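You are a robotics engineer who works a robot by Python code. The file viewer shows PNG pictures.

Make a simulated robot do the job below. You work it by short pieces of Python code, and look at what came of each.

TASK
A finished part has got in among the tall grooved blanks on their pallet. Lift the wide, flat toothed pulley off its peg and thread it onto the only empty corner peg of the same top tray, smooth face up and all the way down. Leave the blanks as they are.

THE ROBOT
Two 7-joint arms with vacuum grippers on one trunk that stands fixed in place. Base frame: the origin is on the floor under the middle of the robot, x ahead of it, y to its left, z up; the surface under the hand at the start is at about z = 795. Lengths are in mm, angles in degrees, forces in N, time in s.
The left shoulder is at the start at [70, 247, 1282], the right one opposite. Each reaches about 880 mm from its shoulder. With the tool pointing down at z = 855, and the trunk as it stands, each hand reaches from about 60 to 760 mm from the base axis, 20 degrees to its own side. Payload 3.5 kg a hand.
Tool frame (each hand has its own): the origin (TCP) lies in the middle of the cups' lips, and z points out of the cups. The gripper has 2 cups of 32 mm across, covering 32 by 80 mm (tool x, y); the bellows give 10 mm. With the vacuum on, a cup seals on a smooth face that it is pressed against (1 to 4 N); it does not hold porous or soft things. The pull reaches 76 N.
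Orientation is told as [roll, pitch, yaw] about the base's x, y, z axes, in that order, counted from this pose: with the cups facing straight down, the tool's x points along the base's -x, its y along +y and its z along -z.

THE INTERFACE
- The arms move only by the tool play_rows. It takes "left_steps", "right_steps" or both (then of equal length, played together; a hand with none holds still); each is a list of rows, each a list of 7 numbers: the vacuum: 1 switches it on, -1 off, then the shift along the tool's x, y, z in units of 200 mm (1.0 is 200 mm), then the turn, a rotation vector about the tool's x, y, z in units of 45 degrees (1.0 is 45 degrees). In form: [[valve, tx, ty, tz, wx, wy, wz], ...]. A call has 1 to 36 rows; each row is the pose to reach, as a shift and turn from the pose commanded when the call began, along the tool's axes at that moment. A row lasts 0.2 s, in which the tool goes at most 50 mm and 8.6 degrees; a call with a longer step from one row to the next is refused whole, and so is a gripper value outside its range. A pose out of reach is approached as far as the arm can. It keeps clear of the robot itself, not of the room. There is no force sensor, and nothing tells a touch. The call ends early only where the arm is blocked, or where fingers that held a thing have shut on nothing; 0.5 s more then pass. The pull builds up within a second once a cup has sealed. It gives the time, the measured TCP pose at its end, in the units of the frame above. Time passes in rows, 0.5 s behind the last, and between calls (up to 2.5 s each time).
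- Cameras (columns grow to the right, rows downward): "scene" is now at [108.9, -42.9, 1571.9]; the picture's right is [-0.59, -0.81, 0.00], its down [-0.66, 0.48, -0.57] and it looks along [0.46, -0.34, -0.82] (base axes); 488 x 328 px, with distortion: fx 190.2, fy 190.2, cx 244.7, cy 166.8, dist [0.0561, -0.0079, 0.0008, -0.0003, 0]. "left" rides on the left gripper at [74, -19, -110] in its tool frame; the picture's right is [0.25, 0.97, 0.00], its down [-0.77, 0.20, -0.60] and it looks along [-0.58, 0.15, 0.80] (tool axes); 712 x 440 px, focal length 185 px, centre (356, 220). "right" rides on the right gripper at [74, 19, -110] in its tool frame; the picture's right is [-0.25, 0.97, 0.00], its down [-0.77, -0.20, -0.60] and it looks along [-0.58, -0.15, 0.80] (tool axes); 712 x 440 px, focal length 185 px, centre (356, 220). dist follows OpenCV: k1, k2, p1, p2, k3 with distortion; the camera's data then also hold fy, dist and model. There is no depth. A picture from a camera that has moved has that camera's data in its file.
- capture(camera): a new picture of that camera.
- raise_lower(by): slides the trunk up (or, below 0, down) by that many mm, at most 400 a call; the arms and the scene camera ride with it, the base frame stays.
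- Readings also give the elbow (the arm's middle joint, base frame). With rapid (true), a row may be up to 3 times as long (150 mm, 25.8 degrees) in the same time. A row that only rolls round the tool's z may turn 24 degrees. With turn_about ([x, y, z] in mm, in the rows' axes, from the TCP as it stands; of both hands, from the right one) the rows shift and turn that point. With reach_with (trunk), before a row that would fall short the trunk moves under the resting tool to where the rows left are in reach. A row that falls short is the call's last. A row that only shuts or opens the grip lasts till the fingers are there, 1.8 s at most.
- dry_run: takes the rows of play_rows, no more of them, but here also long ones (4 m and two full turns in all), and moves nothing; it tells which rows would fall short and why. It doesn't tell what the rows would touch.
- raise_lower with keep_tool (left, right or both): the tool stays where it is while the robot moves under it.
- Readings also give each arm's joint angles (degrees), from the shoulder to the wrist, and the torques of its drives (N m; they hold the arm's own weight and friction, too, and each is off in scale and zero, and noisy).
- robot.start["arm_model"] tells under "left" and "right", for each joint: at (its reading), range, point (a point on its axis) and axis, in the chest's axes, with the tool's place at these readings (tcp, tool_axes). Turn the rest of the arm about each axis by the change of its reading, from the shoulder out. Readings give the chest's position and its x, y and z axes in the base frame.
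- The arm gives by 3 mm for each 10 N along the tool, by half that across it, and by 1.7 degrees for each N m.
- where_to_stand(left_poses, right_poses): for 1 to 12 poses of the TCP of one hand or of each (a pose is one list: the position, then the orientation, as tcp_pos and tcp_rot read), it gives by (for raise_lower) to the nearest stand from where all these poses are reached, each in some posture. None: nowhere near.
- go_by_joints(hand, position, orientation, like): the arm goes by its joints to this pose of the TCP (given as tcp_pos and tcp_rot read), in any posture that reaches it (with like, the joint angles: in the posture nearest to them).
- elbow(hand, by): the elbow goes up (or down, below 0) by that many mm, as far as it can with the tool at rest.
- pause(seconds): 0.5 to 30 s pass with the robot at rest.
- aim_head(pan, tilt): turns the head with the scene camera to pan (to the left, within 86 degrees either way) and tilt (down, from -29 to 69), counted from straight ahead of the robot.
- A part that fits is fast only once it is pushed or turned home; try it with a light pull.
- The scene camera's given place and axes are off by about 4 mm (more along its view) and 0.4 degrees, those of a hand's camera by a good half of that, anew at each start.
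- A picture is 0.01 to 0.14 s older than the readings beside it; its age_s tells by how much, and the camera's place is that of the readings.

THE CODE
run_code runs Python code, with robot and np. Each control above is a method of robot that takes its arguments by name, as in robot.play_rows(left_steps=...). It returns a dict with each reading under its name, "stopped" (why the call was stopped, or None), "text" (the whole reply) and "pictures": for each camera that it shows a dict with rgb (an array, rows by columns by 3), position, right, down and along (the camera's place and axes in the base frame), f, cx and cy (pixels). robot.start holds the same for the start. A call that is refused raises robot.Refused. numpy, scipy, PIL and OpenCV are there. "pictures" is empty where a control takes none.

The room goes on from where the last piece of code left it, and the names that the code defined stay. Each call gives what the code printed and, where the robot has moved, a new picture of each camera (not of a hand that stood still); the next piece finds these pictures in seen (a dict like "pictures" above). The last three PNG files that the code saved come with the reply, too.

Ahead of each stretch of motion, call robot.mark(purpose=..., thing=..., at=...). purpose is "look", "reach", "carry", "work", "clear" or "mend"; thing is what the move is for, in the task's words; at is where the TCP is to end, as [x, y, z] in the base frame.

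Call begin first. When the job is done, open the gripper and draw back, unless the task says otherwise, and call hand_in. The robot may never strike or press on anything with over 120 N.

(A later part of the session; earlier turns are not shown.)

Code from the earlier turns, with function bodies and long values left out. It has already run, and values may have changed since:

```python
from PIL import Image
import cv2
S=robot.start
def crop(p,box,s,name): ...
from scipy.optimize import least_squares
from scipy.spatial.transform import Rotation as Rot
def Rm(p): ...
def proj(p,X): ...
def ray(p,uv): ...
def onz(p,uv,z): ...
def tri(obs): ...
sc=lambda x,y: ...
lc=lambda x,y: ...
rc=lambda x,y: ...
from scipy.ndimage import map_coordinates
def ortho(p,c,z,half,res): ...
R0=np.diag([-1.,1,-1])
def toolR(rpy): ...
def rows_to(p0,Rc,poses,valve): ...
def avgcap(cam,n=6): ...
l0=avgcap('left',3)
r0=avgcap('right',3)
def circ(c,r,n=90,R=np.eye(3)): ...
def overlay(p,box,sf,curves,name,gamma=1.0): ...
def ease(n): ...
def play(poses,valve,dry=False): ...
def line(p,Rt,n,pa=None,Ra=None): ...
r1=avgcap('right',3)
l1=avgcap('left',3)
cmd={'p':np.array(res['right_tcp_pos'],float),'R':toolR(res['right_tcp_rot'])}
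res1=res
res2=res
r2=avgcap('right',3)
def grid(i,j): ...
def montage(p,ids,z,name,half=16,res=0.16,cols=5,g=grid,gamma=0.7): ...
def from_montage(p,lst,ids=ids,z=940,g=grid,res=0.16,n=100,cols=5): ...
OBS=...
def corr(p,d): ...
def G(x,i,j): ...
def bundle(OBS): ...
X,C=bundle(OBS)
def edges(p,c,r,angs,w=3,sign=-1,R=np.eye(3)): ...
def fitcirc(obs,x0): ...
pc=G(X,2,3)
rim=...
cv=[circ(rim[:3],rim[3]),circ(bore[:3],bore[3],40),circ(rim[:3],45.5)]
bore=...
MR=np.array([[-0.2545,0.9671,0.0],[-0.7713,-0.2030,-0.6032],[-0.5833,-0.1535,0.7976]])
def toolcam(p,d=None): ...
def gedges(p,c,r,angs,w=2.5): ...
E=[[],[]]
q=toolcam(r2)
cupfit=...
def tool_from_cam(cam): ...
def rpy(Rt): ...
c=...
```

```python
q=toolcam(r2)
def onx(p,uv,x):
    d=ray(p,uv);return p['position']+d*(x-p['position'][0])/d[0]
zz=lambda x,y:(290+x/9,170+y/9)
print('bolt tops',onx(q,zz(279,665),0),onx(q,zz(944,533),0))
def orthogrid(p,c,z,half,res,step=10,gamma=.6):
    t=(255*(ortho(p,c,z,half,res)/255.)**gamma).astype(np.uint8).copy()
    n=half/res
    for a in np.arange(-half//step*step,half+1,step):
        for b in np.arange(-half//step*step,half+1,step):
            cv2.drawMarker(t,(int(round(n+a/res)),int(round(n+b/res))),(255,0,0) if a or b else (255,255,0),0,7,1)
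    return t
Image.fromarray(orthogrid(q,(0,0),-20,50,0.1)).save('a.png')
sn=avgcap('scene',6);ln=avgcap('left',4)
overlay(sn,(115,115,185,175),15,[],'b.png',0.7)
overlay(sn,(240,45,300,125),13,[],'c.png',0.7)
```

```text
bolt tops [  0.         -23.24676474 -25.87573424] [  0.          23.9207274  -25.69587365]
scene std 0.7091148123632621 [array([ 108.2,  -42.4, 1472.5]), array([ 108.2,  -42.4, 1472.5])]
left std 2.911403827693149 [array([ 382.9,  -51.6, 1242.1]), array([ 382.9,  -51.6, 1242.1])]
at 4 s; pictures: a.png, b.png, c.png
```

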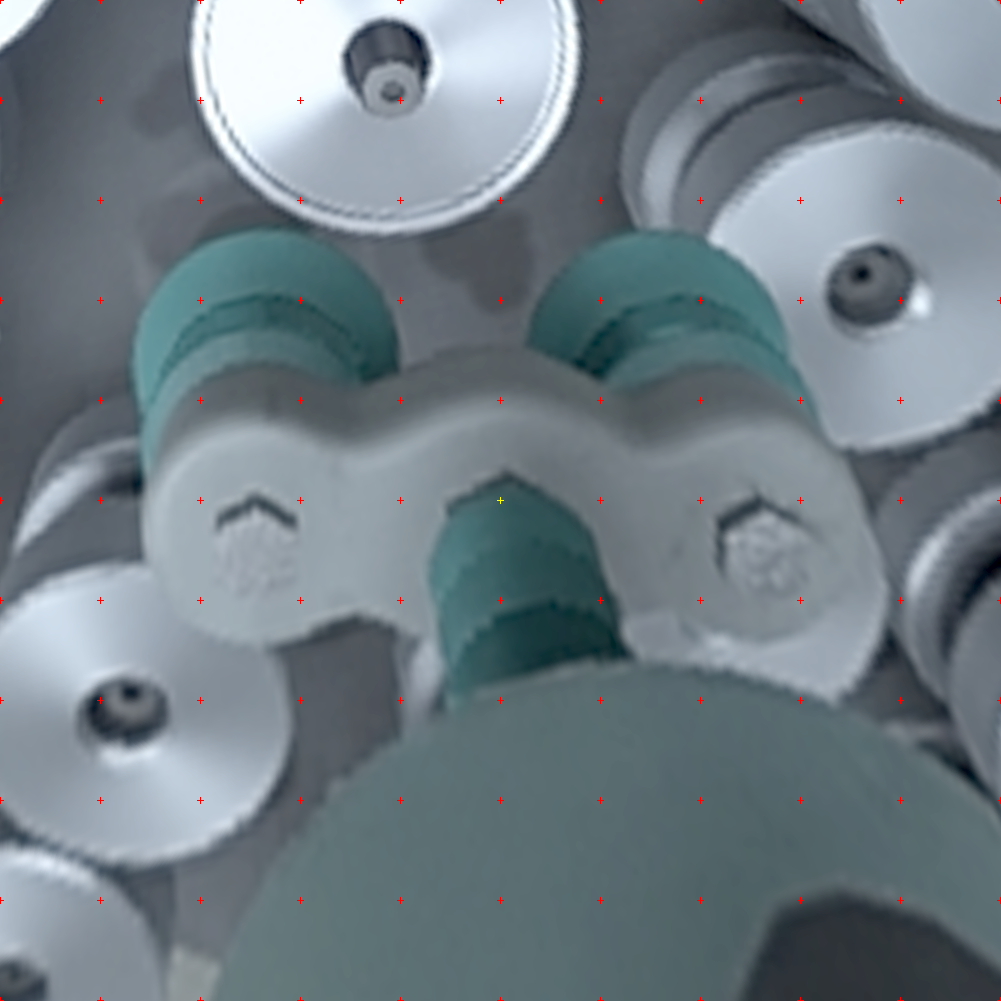

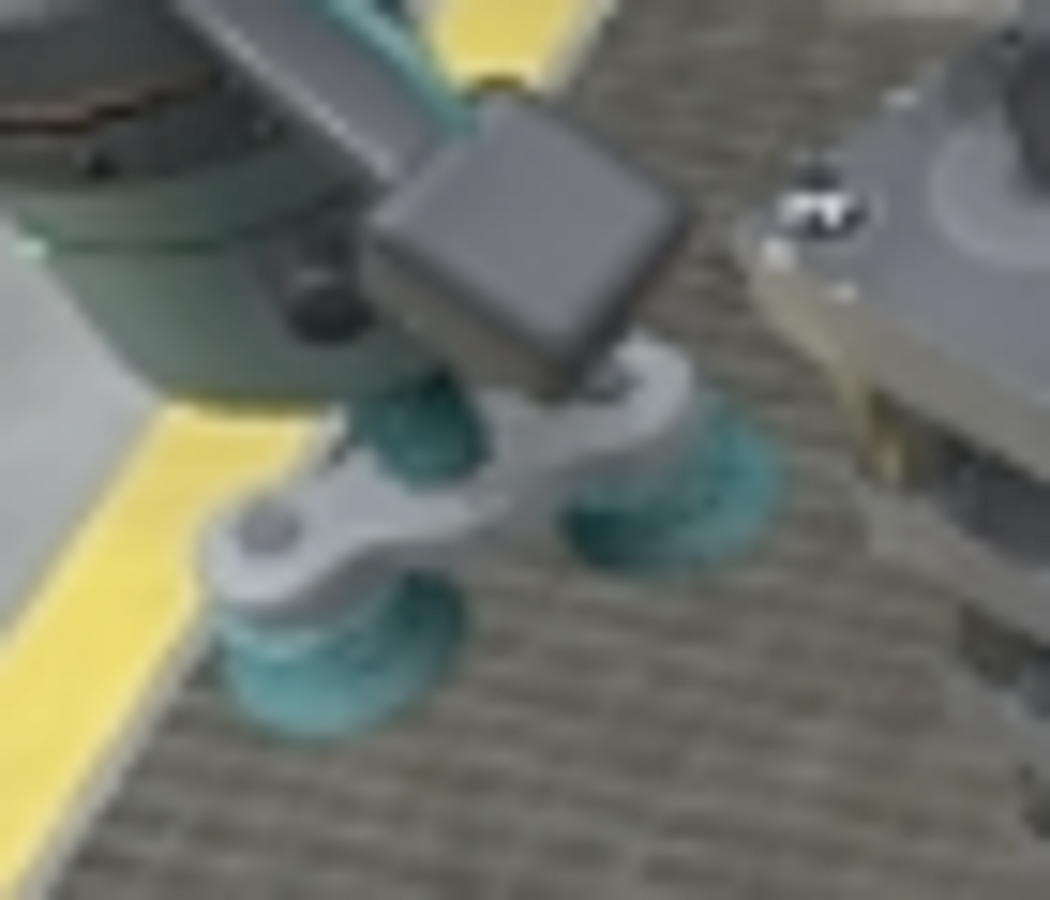

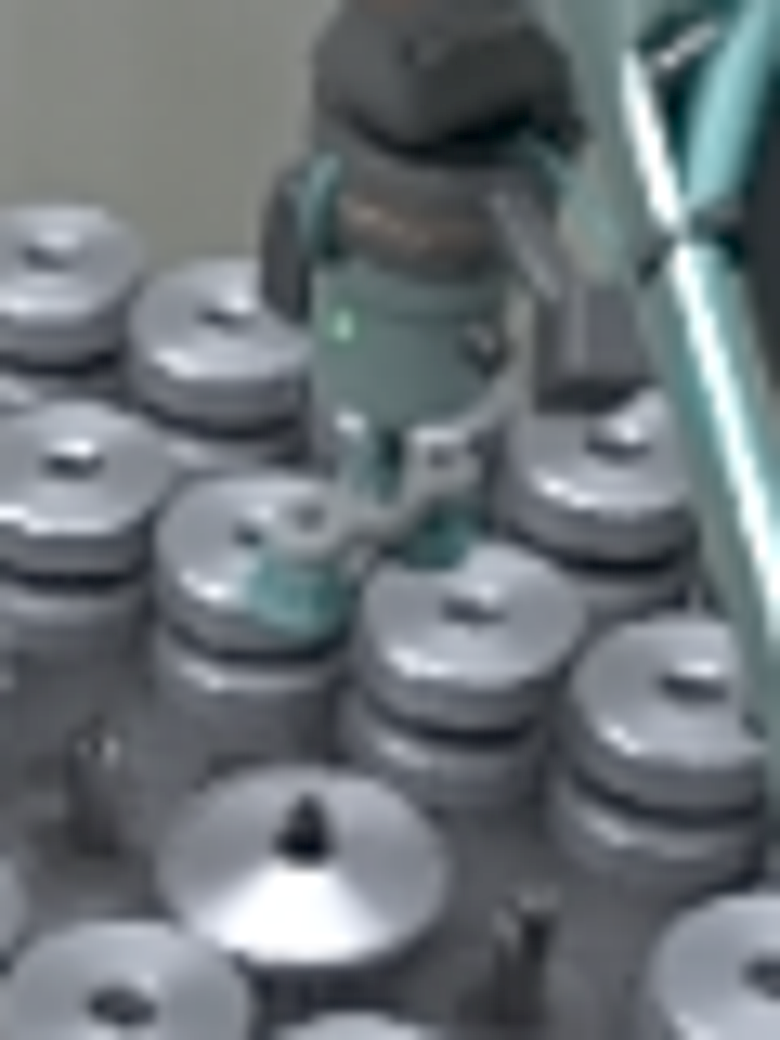

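```python
cmd['p']=np.array([598.2,-513.0,1037.2])
RG=toolR([0,-7.5,0])
robot.mark(purpose='reach',thing='wide, flat toothed pulley',at=[590,-513.5,918])
res=play(line([590.2,-513.5,935],RG,5),-1);res3=res
r3=avgcap('right',3)
c3=corr(r3,X[6:12]);p,Rt=tool_from_cam(c3);print(p.round(1),rpy(Rt))
cv=[circ(rim[:3],rim[3]),circ(bore[:3],bore[3],40),circ(rim[:3],45.5)]+[circ(G(X,i,j),7.3,16) for i in range(1,4) for j in range(1,6)]
overlay(c3,(250,90,460,280),5,cv,'a.png')
```

```text
stopped None pos [590.3, -514.0, 935.7] rot [-0.1, -7.4, 0.0] cmd [ 590.2 -513.5  935. ] 
 q [116.6, 9.9, -44.3, 77.1, -44.5, -28.4, -1.0] tau [21.76, -2.58, -5.38, -2.08, 0.08, 0.17, -0.01] chest [-0.0, -0.3, 1182.2]
right std 1.4210881594019036 [array([ 503.4, -494.1, 1034.6]), array([ 503.4, -494.1, 1034.6])]
[ 590.3 -513.5  934.9] [-0.15 -7.31  0.13]
at 5 s; pictures: scene, right, a.png
```

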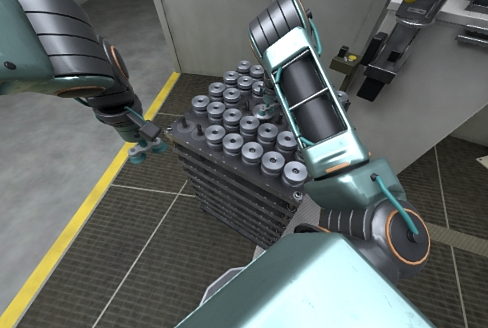

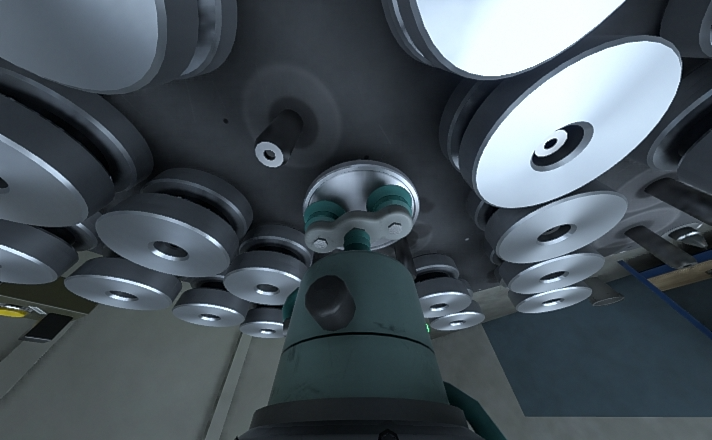

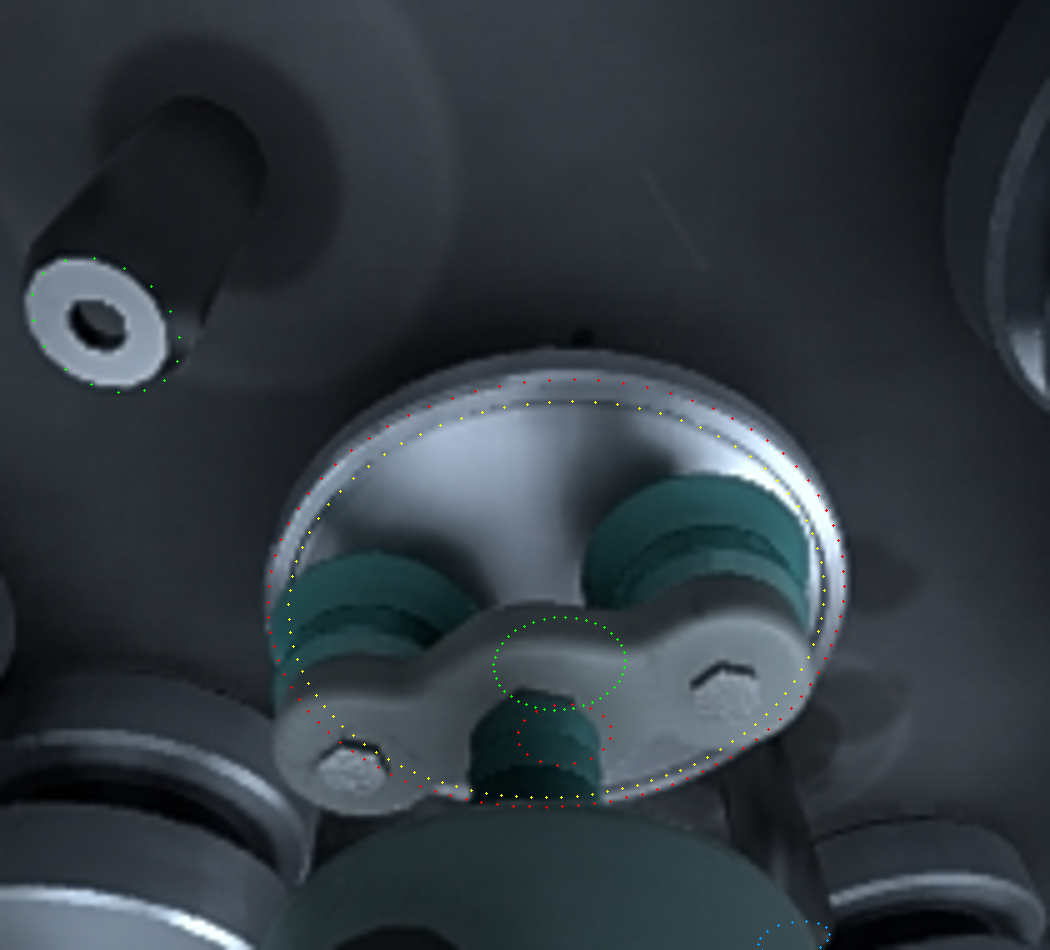

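```python
res=play([([590.2,-513.5,927],RG),([590.2,-513.5,921],RG),([590.2,-513.5,918],RG),([590.2,-513.5,918],RG)],[-1,1,1,1]);res4=res
print(res['text'])
r4=avgcap('right',3)
c4=corr(r4,X[6:12]);p,Rt=tool_from_cam(c4);print(p.round(1),rpy(Rt))
overlay(c4,(280,150,440,280),7,cv,'a.png',0.7)
```

```text
stopped None pos [587.4, -514.3, 921.4] rot [-0.1, -7.4, 0.0] cmd [ 590.2 -513.5  918. ] 
 q [115.0, 10.3, -43.6, 76.8, -43.8, -27.1, -1.2] tau [20.51, -1.89, -4.25, -1.27, 0.09, 0.23, -0.09] chest [-0.5, 0.1, 1182.3]
time: 6.1
left_tcp_pos: [456.9, -31.7, 1133.9]
left_tcp_rot: [0.0, 0.0, 0.1]
left_joint angles: [145.0, -4.0, 56.3, 95.9, 44.9, -50.8, 14.1]
left_joint torques: [14.8, 6.29, 2.63, -5.42, -0.26, 0.02, 0.18]
left_elbow: [289.7, 196.0, 1462.8]
right_tcp_pos: [587.4, -514.3, 921.4]
right_tcp_rot: [-0.1, -7.4, 0.0]
right_joint angles: [115.0, 10.3, -43.6, 76.8, -43.8, -27.1, -1.2]
right_joint torques: [20.51, -1.89, -4.25, -1.27, 0.09, 0.23, -0.09]
right_elbow: [396.1, -330.8, 1306.8]
right joints allow a turn about the tool's z of: [240.0, -190.0]
trunk travel left (down, up): [-678.0, 162.0]
chest position: [-0.5, 0.1, 1182.3]
chest axes: [[1.0, -0.0001, 0.0003], [0.0001, 1.0, -0.0002], [-0.0003, 0.0002, 1.0]]
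head pan, tilt: [-36.0, 55.3]
right std 2.7485509488024427 [array([ 503.6, -494.2, 1020.5]), array([ 503.6, -494.2, 1020.5])]
[ 590.8 -513.7  921.1] [-0.13 -7.49  0.  ]
at 6 s; pictures: scene, right, a.png
```

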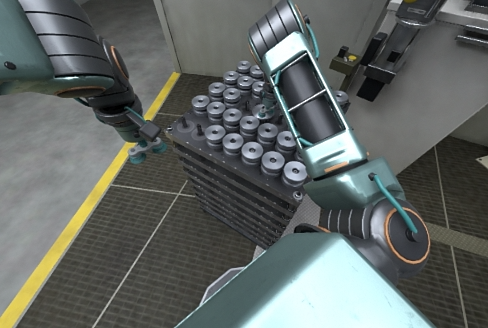

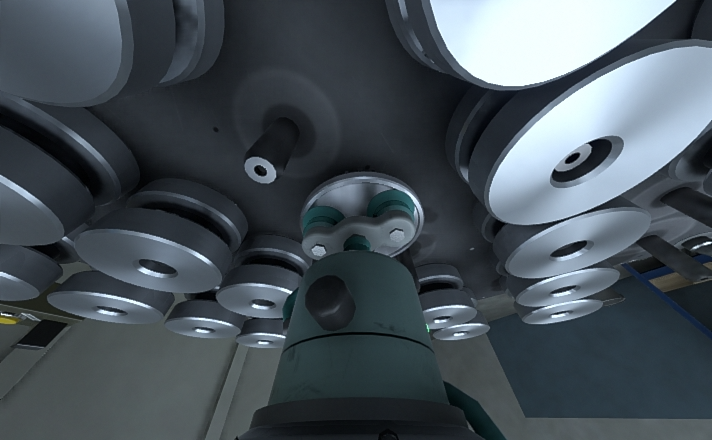

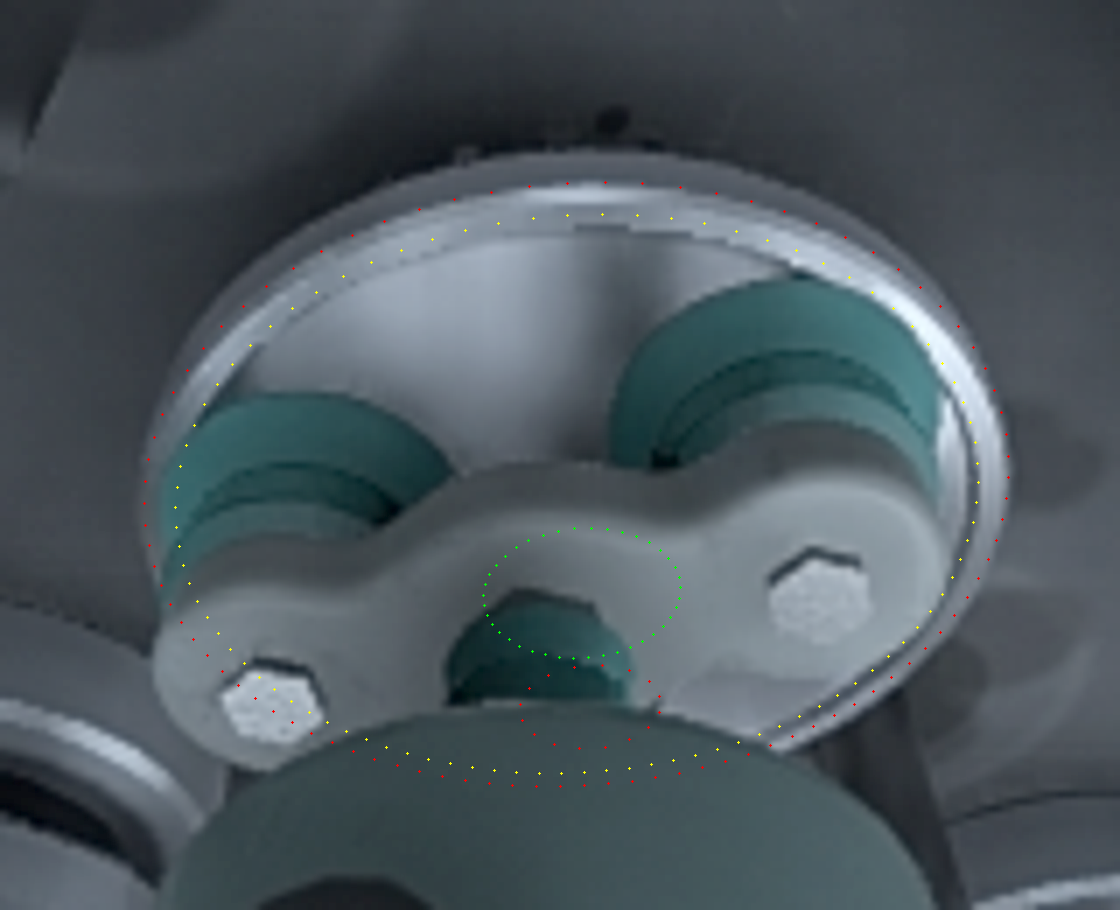

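```python
g2=lambda i,j:G(X,i,j)[:2]
ids2=[(0,0),(0,1),(1,3),(2,4),(1,2)]
montage(c3,ids2,X[2],'a.png',g=g2);montage(c4,ids2,X[2],'b.png',g=g2)
a=np.vstack([np.array(Image.open(n)) for n in('a.png','b.png')]);Image.fromarray(a).save('a.png')
overlay(c3,(280,150,440,280),7,cv,'b.png',0.7)
q=toolcam(r4);z4=lambda x,y:(280+x/7,150+y/7)
for xx in(-2,0,2): print(onx(q,z4(272,707),xx),onx(q,z4(820,602),xx))
overlay(q,(280,150,440,280),7,[circ([-.66,y+.24,1.17-7],16.48) for y in(-24,24)],'c.png',0.7)
```

```text
[ -2.         -24.83358596 -29.8134316 ] [ -2.          24.3048935  -29.70208845]
[  0.         -23.68835839 -31.91086931] [  0.          24.17323369 -31.80241947]
[  2.         -22.54313081 -34.00830702] [  2.          24.04157389 -33.90275048]
at 6 s; pictures: a.png, b.png, c.png
```

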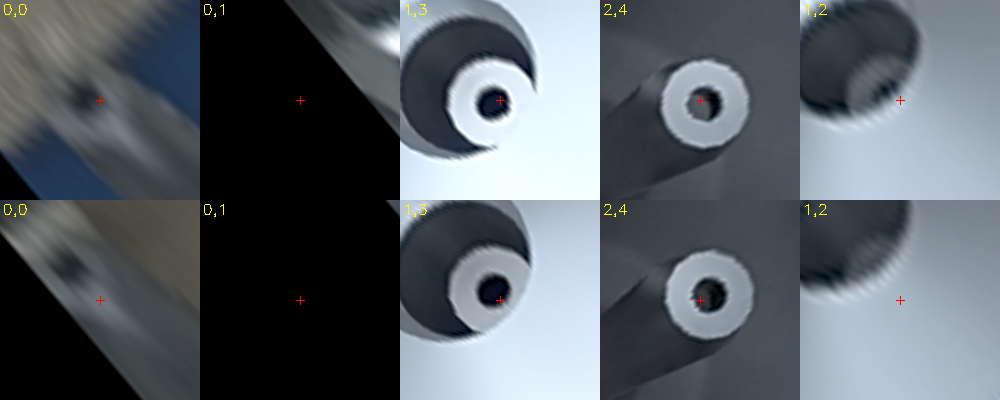

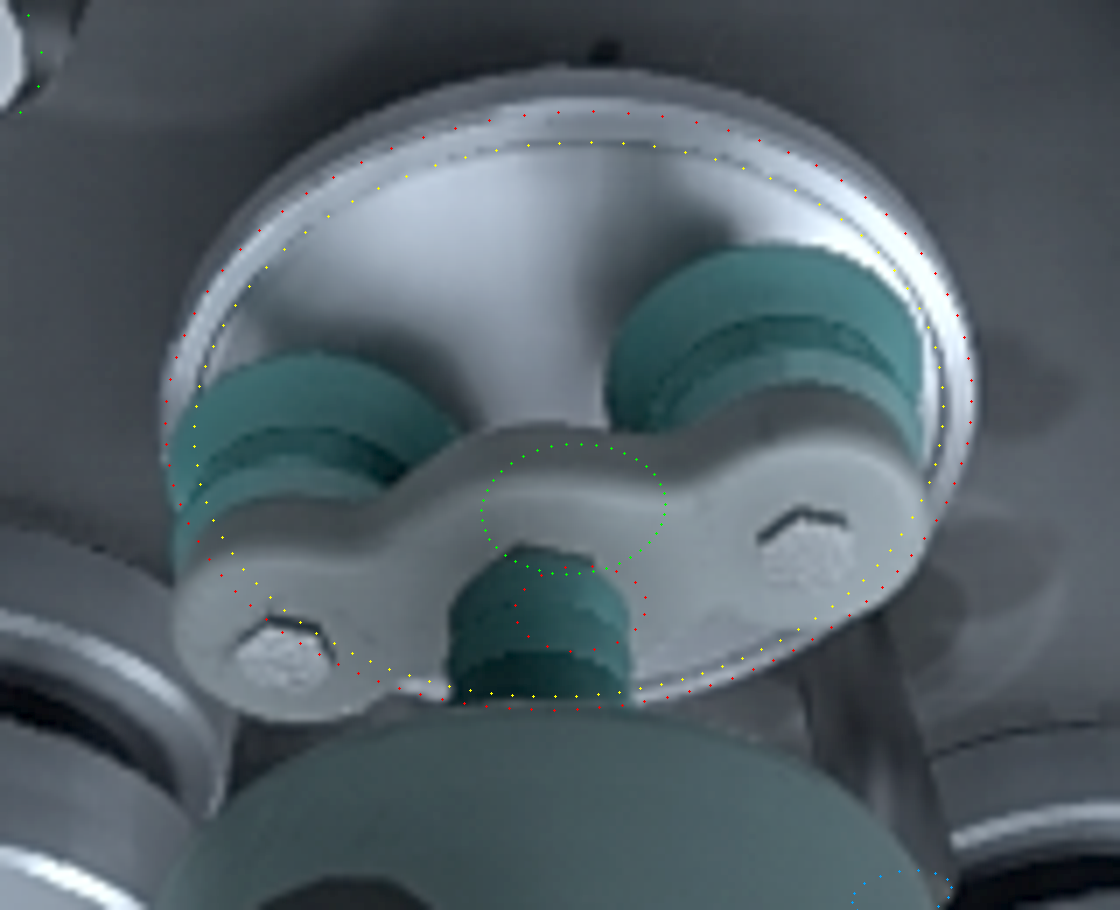

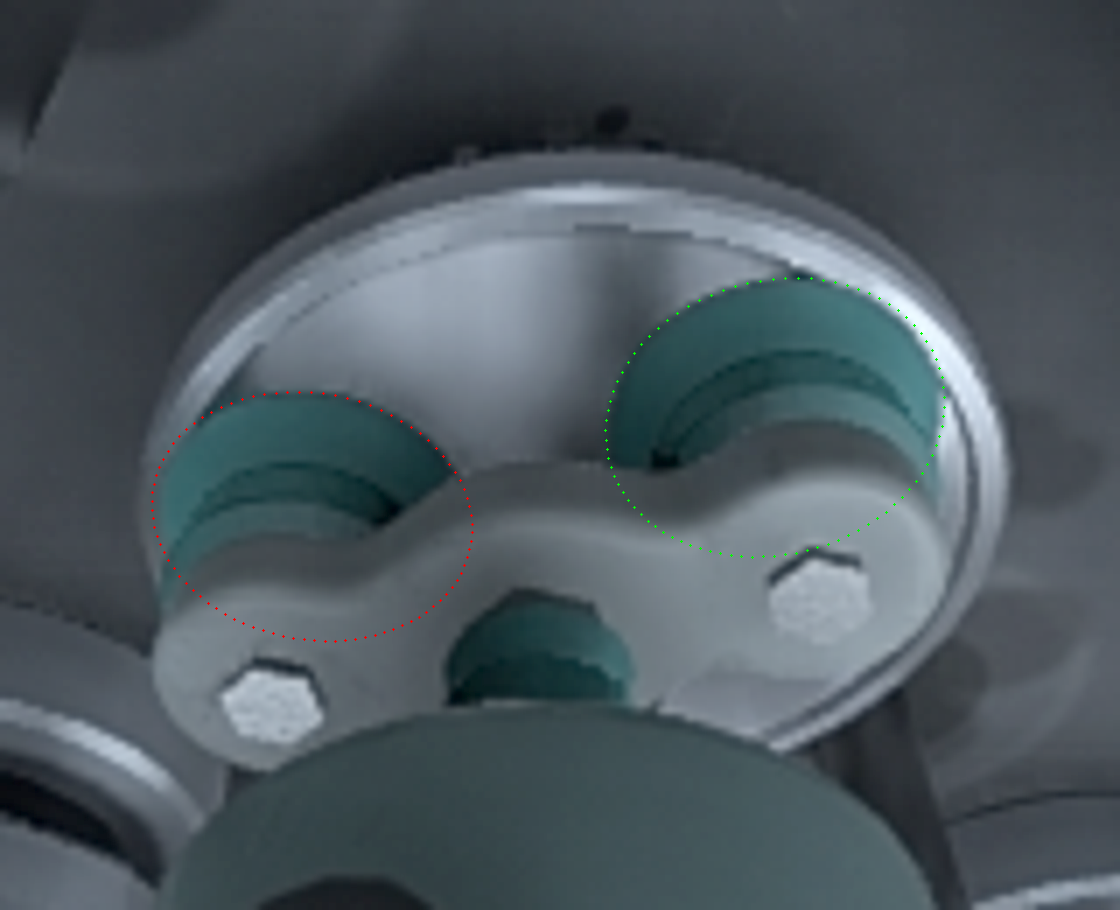

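```python
robot.mark(purpose='carry',thing='wide, flat toothed pulley',at=[732,-200,923])
res=play([([589.8,-513.5,922],RG),([589.4,-513.5,928],RG),([589.4,-513.5,936],RG),([589.4,-513.5,945],RG)],1);res5=res
r5=avgcap('right',3)
c5=corr(r5,X[6:12]);p,Rt=tool_from_cam(c5);print(p.round(1),rpy(Rt))
overlay(c5,(280,150,440,280),7,cv,'a.png',0.7)
```

```text
stopped None pos [586.6, -512.7, 945.7] rot [-0.1, -7.4, 0.0] cmd [ 589.4 -513.5  945. ] 
 q [118.0, 9.6, -44.7, 78.3, -44.6, -29.0, -1.5] tau [21.22, -2.46, -4.52, -2.86, 0.12, 0.06, -0.06] chest [-0.0, -0.1, 1182.2]
right std 3.0906729249506775 [array([ 500.3, -492.6, 1044.8]), array([ 500.3, -492.6, 1044.8])]
[ 587.6 -512.1  945.4] [-0.13 -7.51  0.05]
at 7 s; pictures: scene, right, a.png
```

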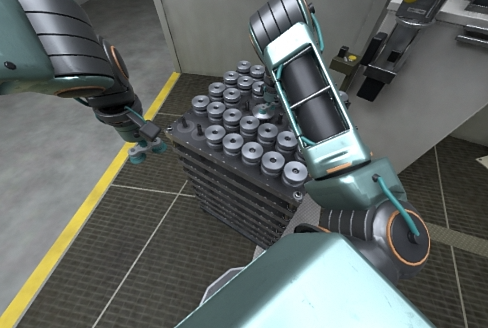

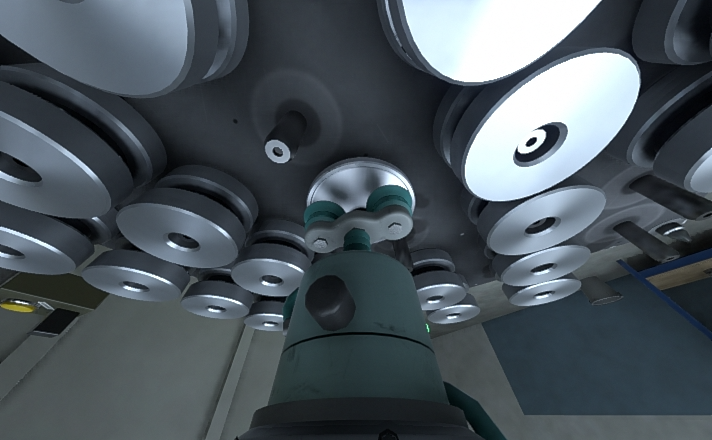

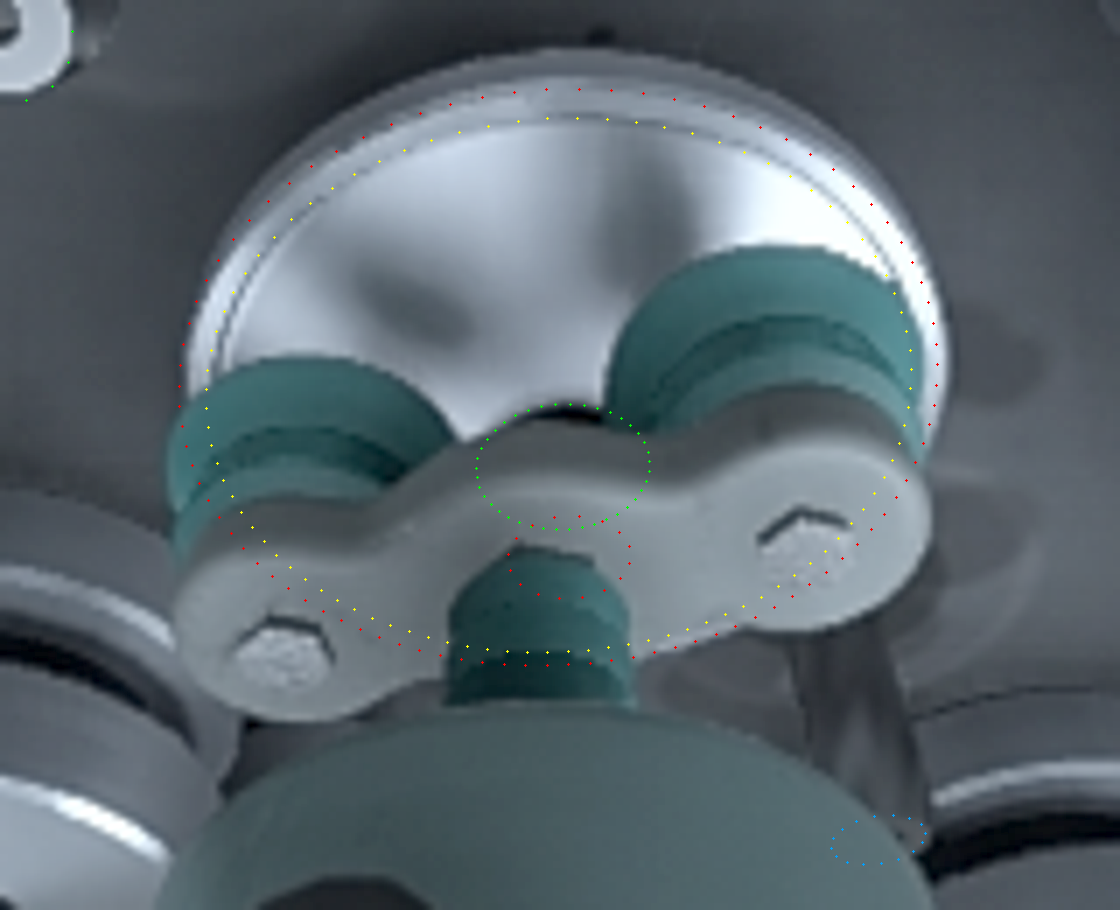

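```python
RG=toolR([0,-11.2,0]);ax=RG[:,2]
pc0=np.array([582.4,-537.6,924.8])
robot.mark(purpose='mend',thing='wide, flat toothed pulley',at=[float(a) for a in (pc0+11*ax).round(1)])
poses=line(pc0-12*ax,RG,3)+[(pc0-3*ax,RG),(pc0+5*ax,RG),(pc0+11*ax,RG),(pc0+11*ax,RG)]
res=play(poses,[-1,-1,-1,-1,1,1,1]);res6=res
r6=avgcap('right',3)
c6=corr(r6,X[6:12]);p,Rt=tool_from_cam(c6);print(p.round(1),rpy(Rt))
overlay(c6,(290,150,480,290),6,cv,'a.png',0.7)
```

```text
stopped None pos [581.3, -536.4, 921.6] rot [0.4, -11.1, 0.1] cmd [ 584.5 -537.6  914. ] 
 q [115.4, 13.7, -44.4, 77.3, -44.4, -23.4, -5.0] tau [1.27, -0.25, 3.76, 3.79, -0.44, -0.13, -0.15] chest [-2.1, 1.7, 1182.2]
right std 2.170227179808518 [array([ 488.1, -518.9, 1014.8]), array([ 488.1, -518.9, 1014.8])]
[ 581.7 -537.1  921.1] [  0.41 -11.25   0.17]
at 9 s; pictures: scene, right, a.png
```

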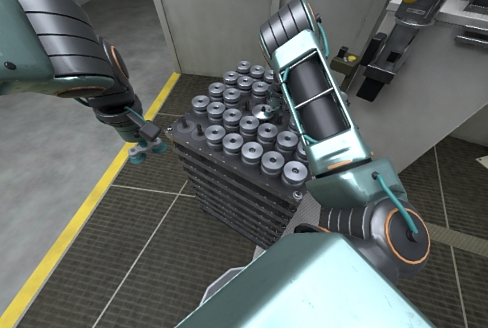

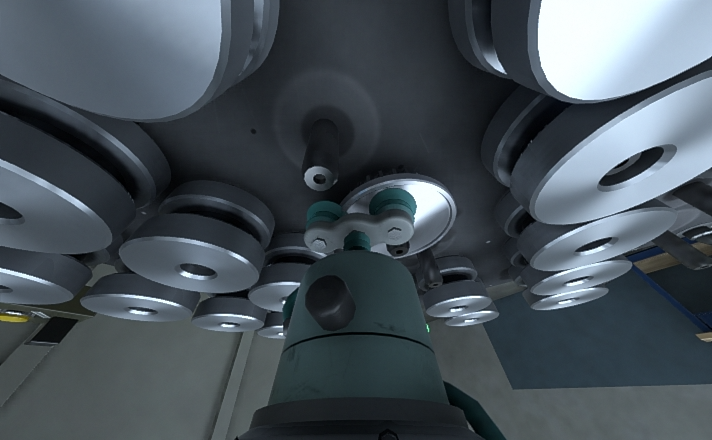

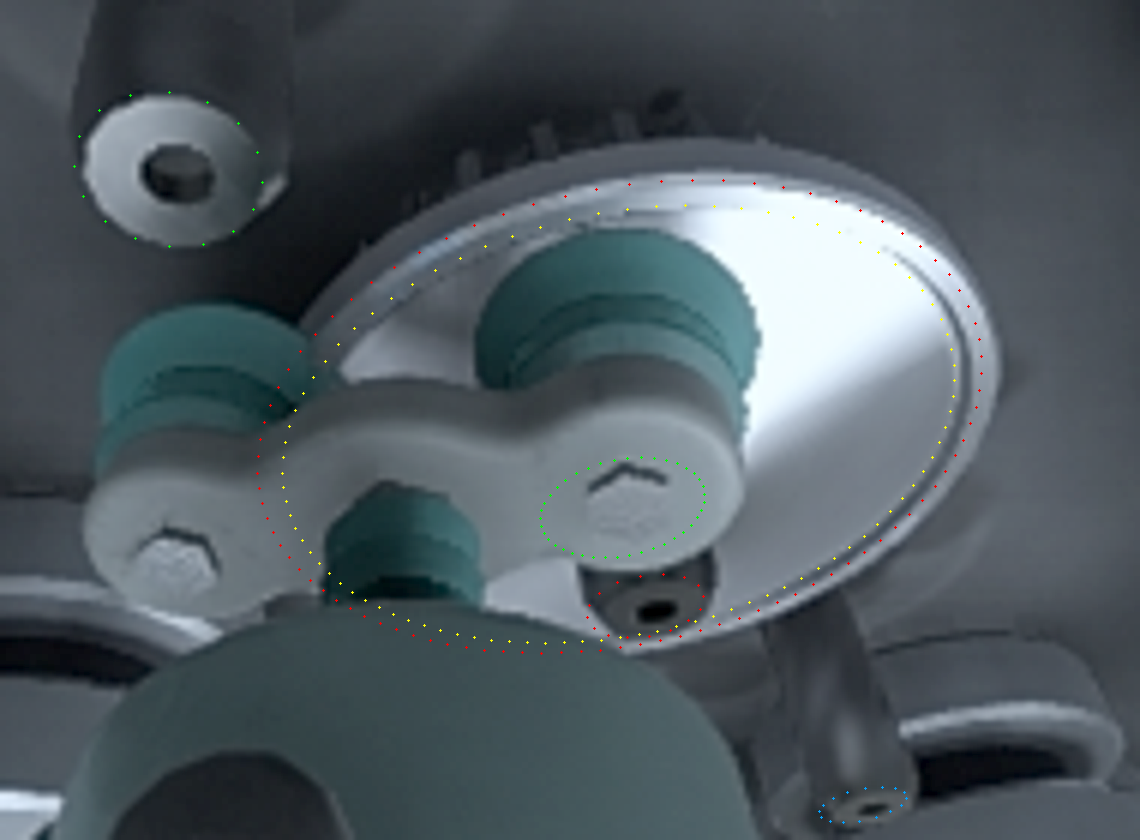

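```python
robot.mark(purpose='carry',thing='wide, flat toothed pulley',at=[725,-224,922])
res=play([([582.8,-537.6,922],RG),([582.6,-537.6,928],RG),([582.6,-537.6,936],RG),([582.6,-537.6,945],RG)],1);res7=res
r7=avgcap('right',3)
c7=corr(r7,X[6:12]);p,Rt=tool_from_cam(c7);print(p.round(1),rpy(Rt))
overlay(c7,(290,150,480,290),6,cv,'a.png',0.7)
```

```text
stopped None pos [583.1, -535.6, 947.0] rot [0.4, -10.8, -0.2] cmd [ 582.6 -537.6  945. ] 
 q [118.7, 12.6, -45.6, 78.9, -44.8, -25.5, -4.7] tau [8.02, -1.18, -0.06, 1.54, 0.22, 0.38, 0.07] chest [1.0, -0.1, 1182.5]
right std 6.414942413569448 [array([ 489.5, -517.2, 1040.1]), array([ 489.5, -517.2, 1040.1])]
[ 582.5 -536.4  946. ] [  0.21 -10.93  -0.18]
at 10 s; pictures: scene, right, a.png
```

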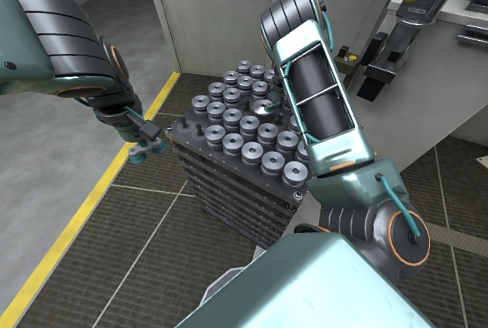

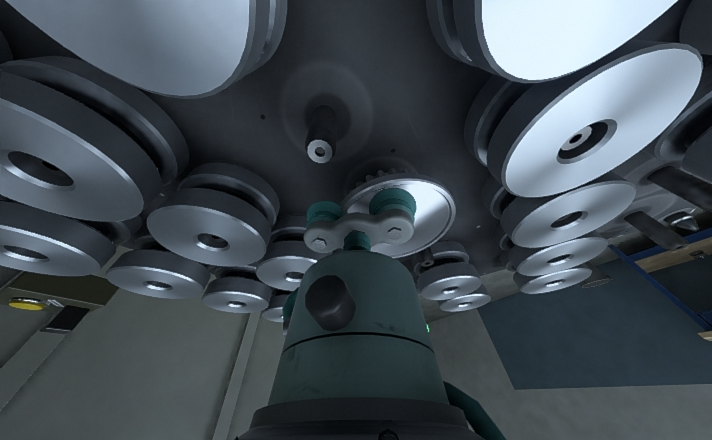

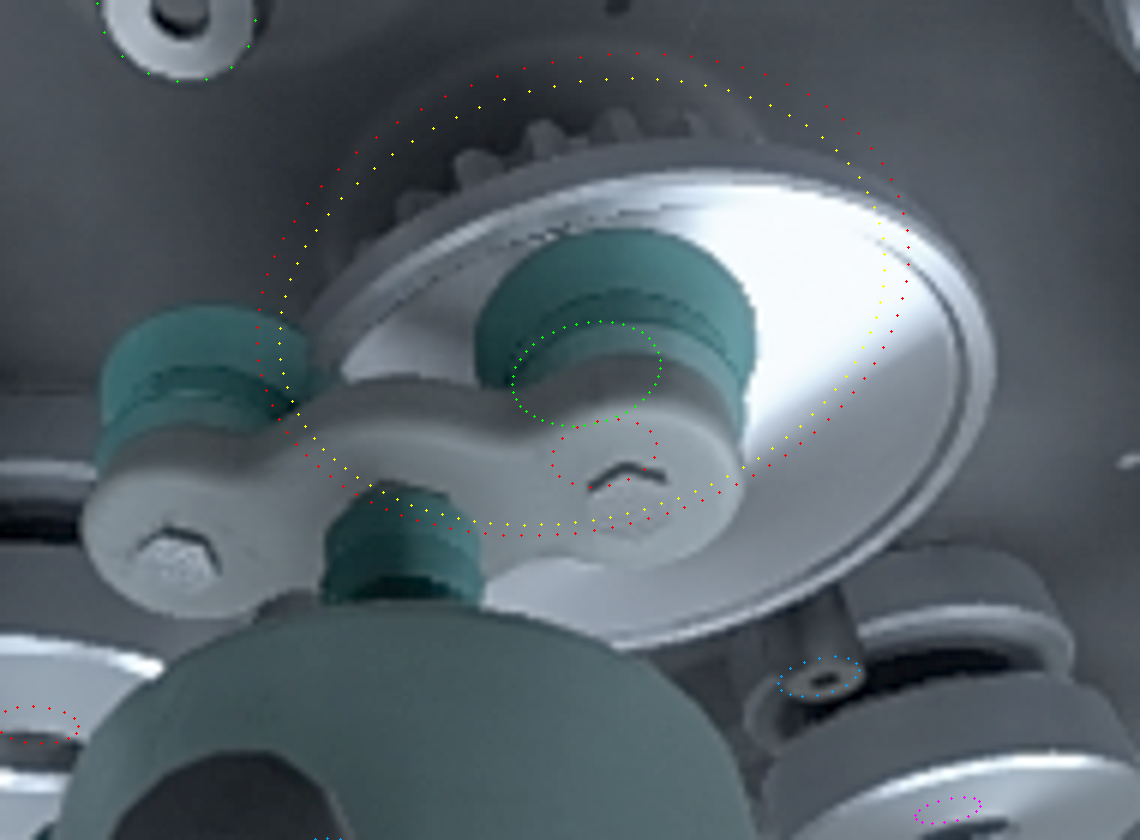

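```python
caps=[robot.capture(camera='right') for i in range(4)]
print(caps[0]['text'])
for c in caps: print(c.get('time'),c.get('right_joint torques'),c.get('right_tcp_pos'),c['pictures']['right']['rgb'].mean())
a=[c['pictures']['right']['rgb'].astype(np.float32).mean(2) for c in caps]
for b in a[1:]: print(cv2.phaseCorrelate(a[0][:150],b[:150]))
ln=avgcap('left',3);sn=avgcap('scene',3)
cl=corr(ln,X[12:18]);cl2=dict(C[4]);cl2['rgb']=ln['rgb']
up=np.array([0,0,24.])
overlay(cl2,(0,100,130,200),9,[circ(rim[:3]+up,rim[3]),circ(bore[:3]+up,bore[3],40)],'a.png',0.8)
overlay(sn,(220,0,440,280),4,[],'b.png',0.8)
```

```text
taken
None None None 83.03461759448416
None None None 83.57482975825673
None None None 81.36048369935308
None None None 83.92586397684713
((0.0010550363234074212, 0.0018223432407467044), 0.9972126373008445)
((0.002909052825714298, -0.0013331595662435802), 0.9979937804010179)
((-0.008423250071643906, 0.003493327379757716), 0.998089141951667)
left std 1.938732957548119 [array([ 384.7,  -52.1, 1243.8]), array([ 384.7,  -52.1, 1243.8])]
scene std 0.5785903873386835 [array([ 109.3,  -42.9, 1471.9]), array([ 109.3,  -42.9, 1471.9])]
at 10 s; pictures: a.png, b.png
```

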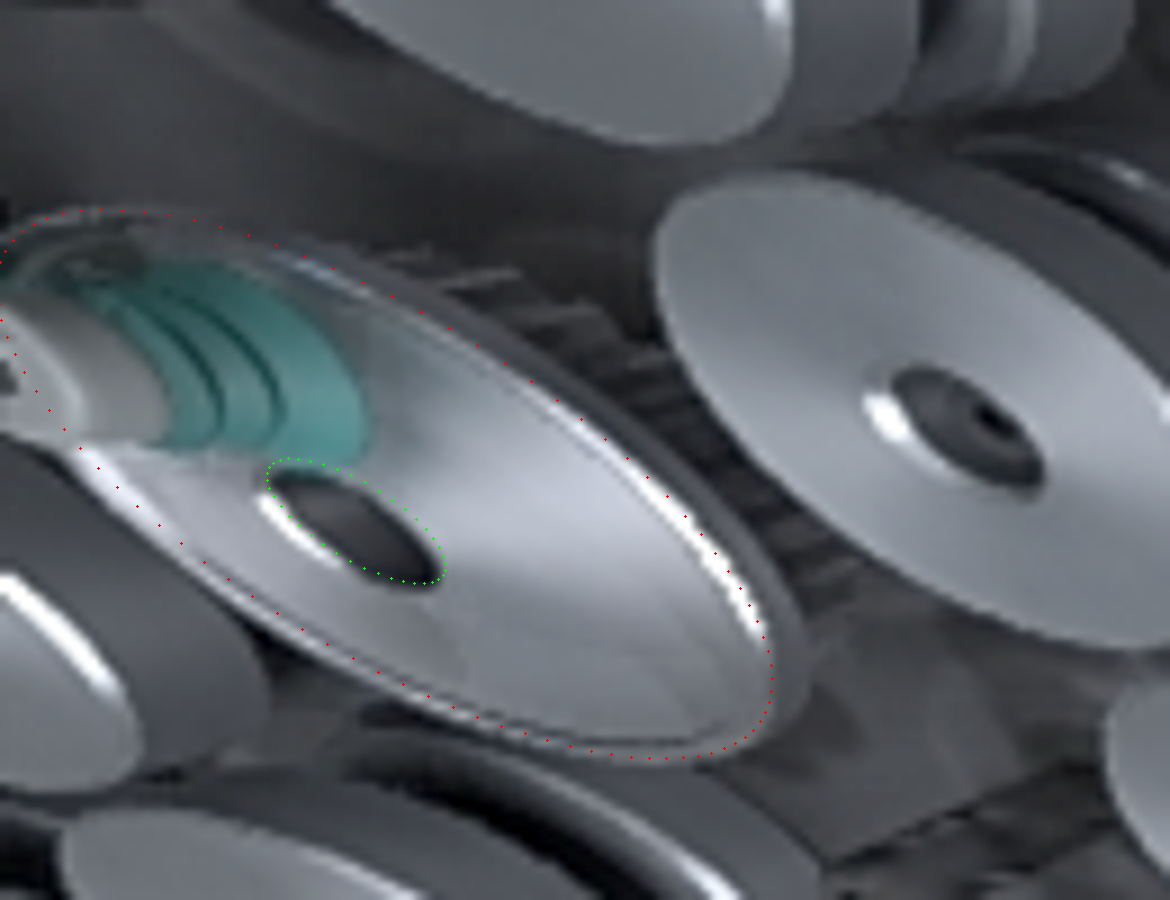

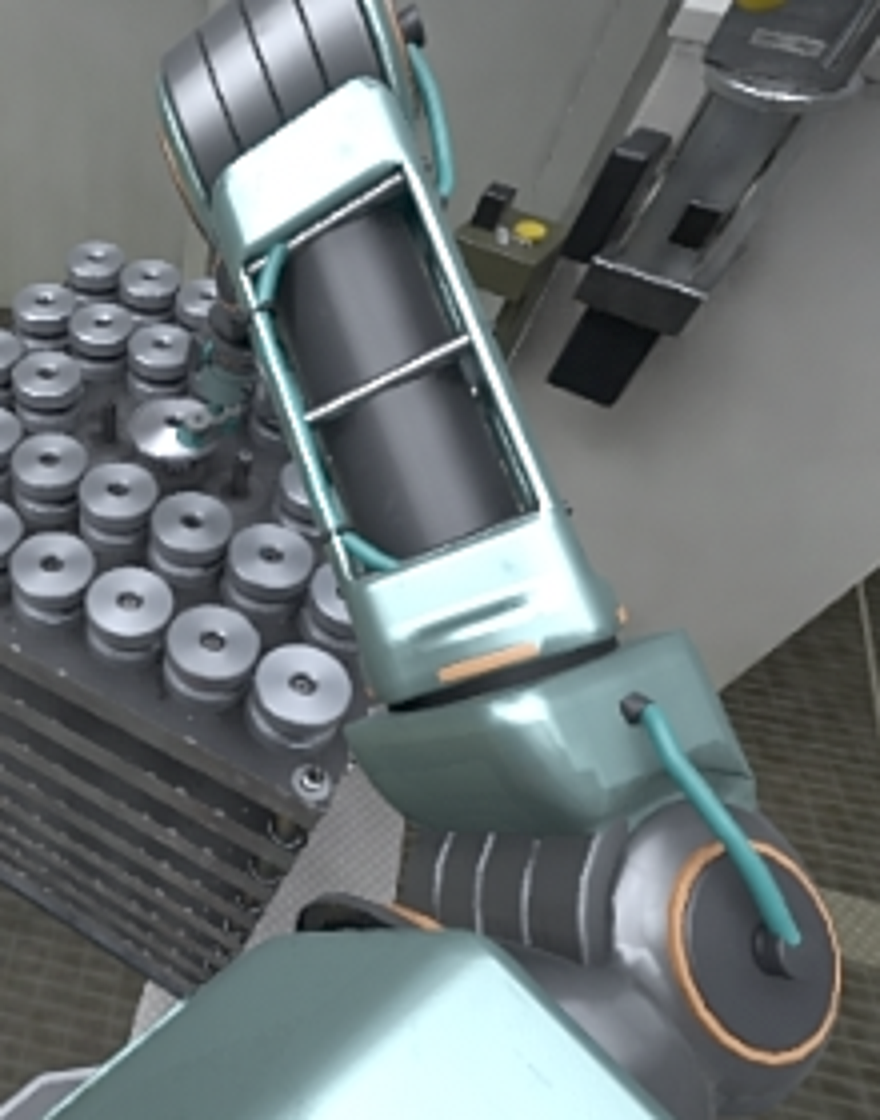

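```python
a0=cmd['p'].copy();b0=np.array([725.2,-224.4,986.])
dxy=(b0-a0)*[1,1,0];u=dxy/np.linalg.norm(dxy);H=1020
def bez(p,q,r,n=40):
    t=np.linspace(0,1,n)[:,None];return (1-t)**2*p+2*t*(1-t)*q+t*t*r
Z=lambda p,z:np.array([p[0],p[1],z])
path=np.vstack([a0,bez(Z(a0,982),Z(a0,H),Z(a0+55*u,H)),bez(Z(b0-55*u,H),Z(b0,H),Z(b0,990)),b0])
sl=np.r_[0,np.cumsum(np.linalg.norm(np.diff(path,axis=0),axis=1))]
st=np.array([9,13,15,18,22,28,34,38,40,40,40,38,34,28,22,16,11,6.]);ss=np.cumsum(st)/st.sum()*sl[-1]
poses=[(np.array([np.interp(s_,sl,path[:,k]) for k in range(3)]),RG) for s_ in ss]
d=play(poses,1,dry=True);print(d['text'])
if 'every row is in reach' in d['text']:
    robot.mark(purpose='carry',thing='wide, flat toothed pulley',at=[725,-224,922])
    res=play(poses,1);res8=res
    r8=avgcap('right',3);l8=avgcap('left',3)
    c8=corr(r8,X[6:12]);p,Rt=tool_from_cam(c8);print(p.round(1),rpy(Rt))
    T=G(X,0,0);dz=986-921.3
    cv8=[circ(Z(T,rim[2]+dz),45.5),circ(T,7.3,16),circ(Z(T,891.3),8,16),circ(G(X,0,1),7.3,16),circ(Z(T,bore[2]+dz),11,24)]
    overlay(c8,(290,110,490,290),6,cv8,'a.png',0.7)
    cl2=dict(C[4]);cl2['rgb']=l8['rgb']
    overlay(cl2,(180,200,310,320),9,cv8,'b.png',0.7)
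```

```text
every row is in reach
stopped None pos [724.8, -223.3, 986.3] rot [0.1, -11.3, 0.2] cmd [ 725.2 -224.4  986. ] 
 q [116.7, -10.9, -24.4, 60.5, -35.8, -40.5, 28.6] tau [7.85, 2.0, -0.53, 2.01, 0.35, 0.2, -0.04] chest [1.1, 0.0, 1182.7]
right std 2.834530277629115 [array([ 631.9, -204.2, 1077.3]), array([ 631.9, -204.2, 1077.3])]
left std 1.2639807794314721 [array([ 384.9,  -52. , 1243.6]), array([ 384.9,  -52. , 1243.6])]
[ 725.6 -223.4  983.9] [ -0.04 -11.35   0.14]
at 14 s; pictures: scene, right, a.png, b.png
```

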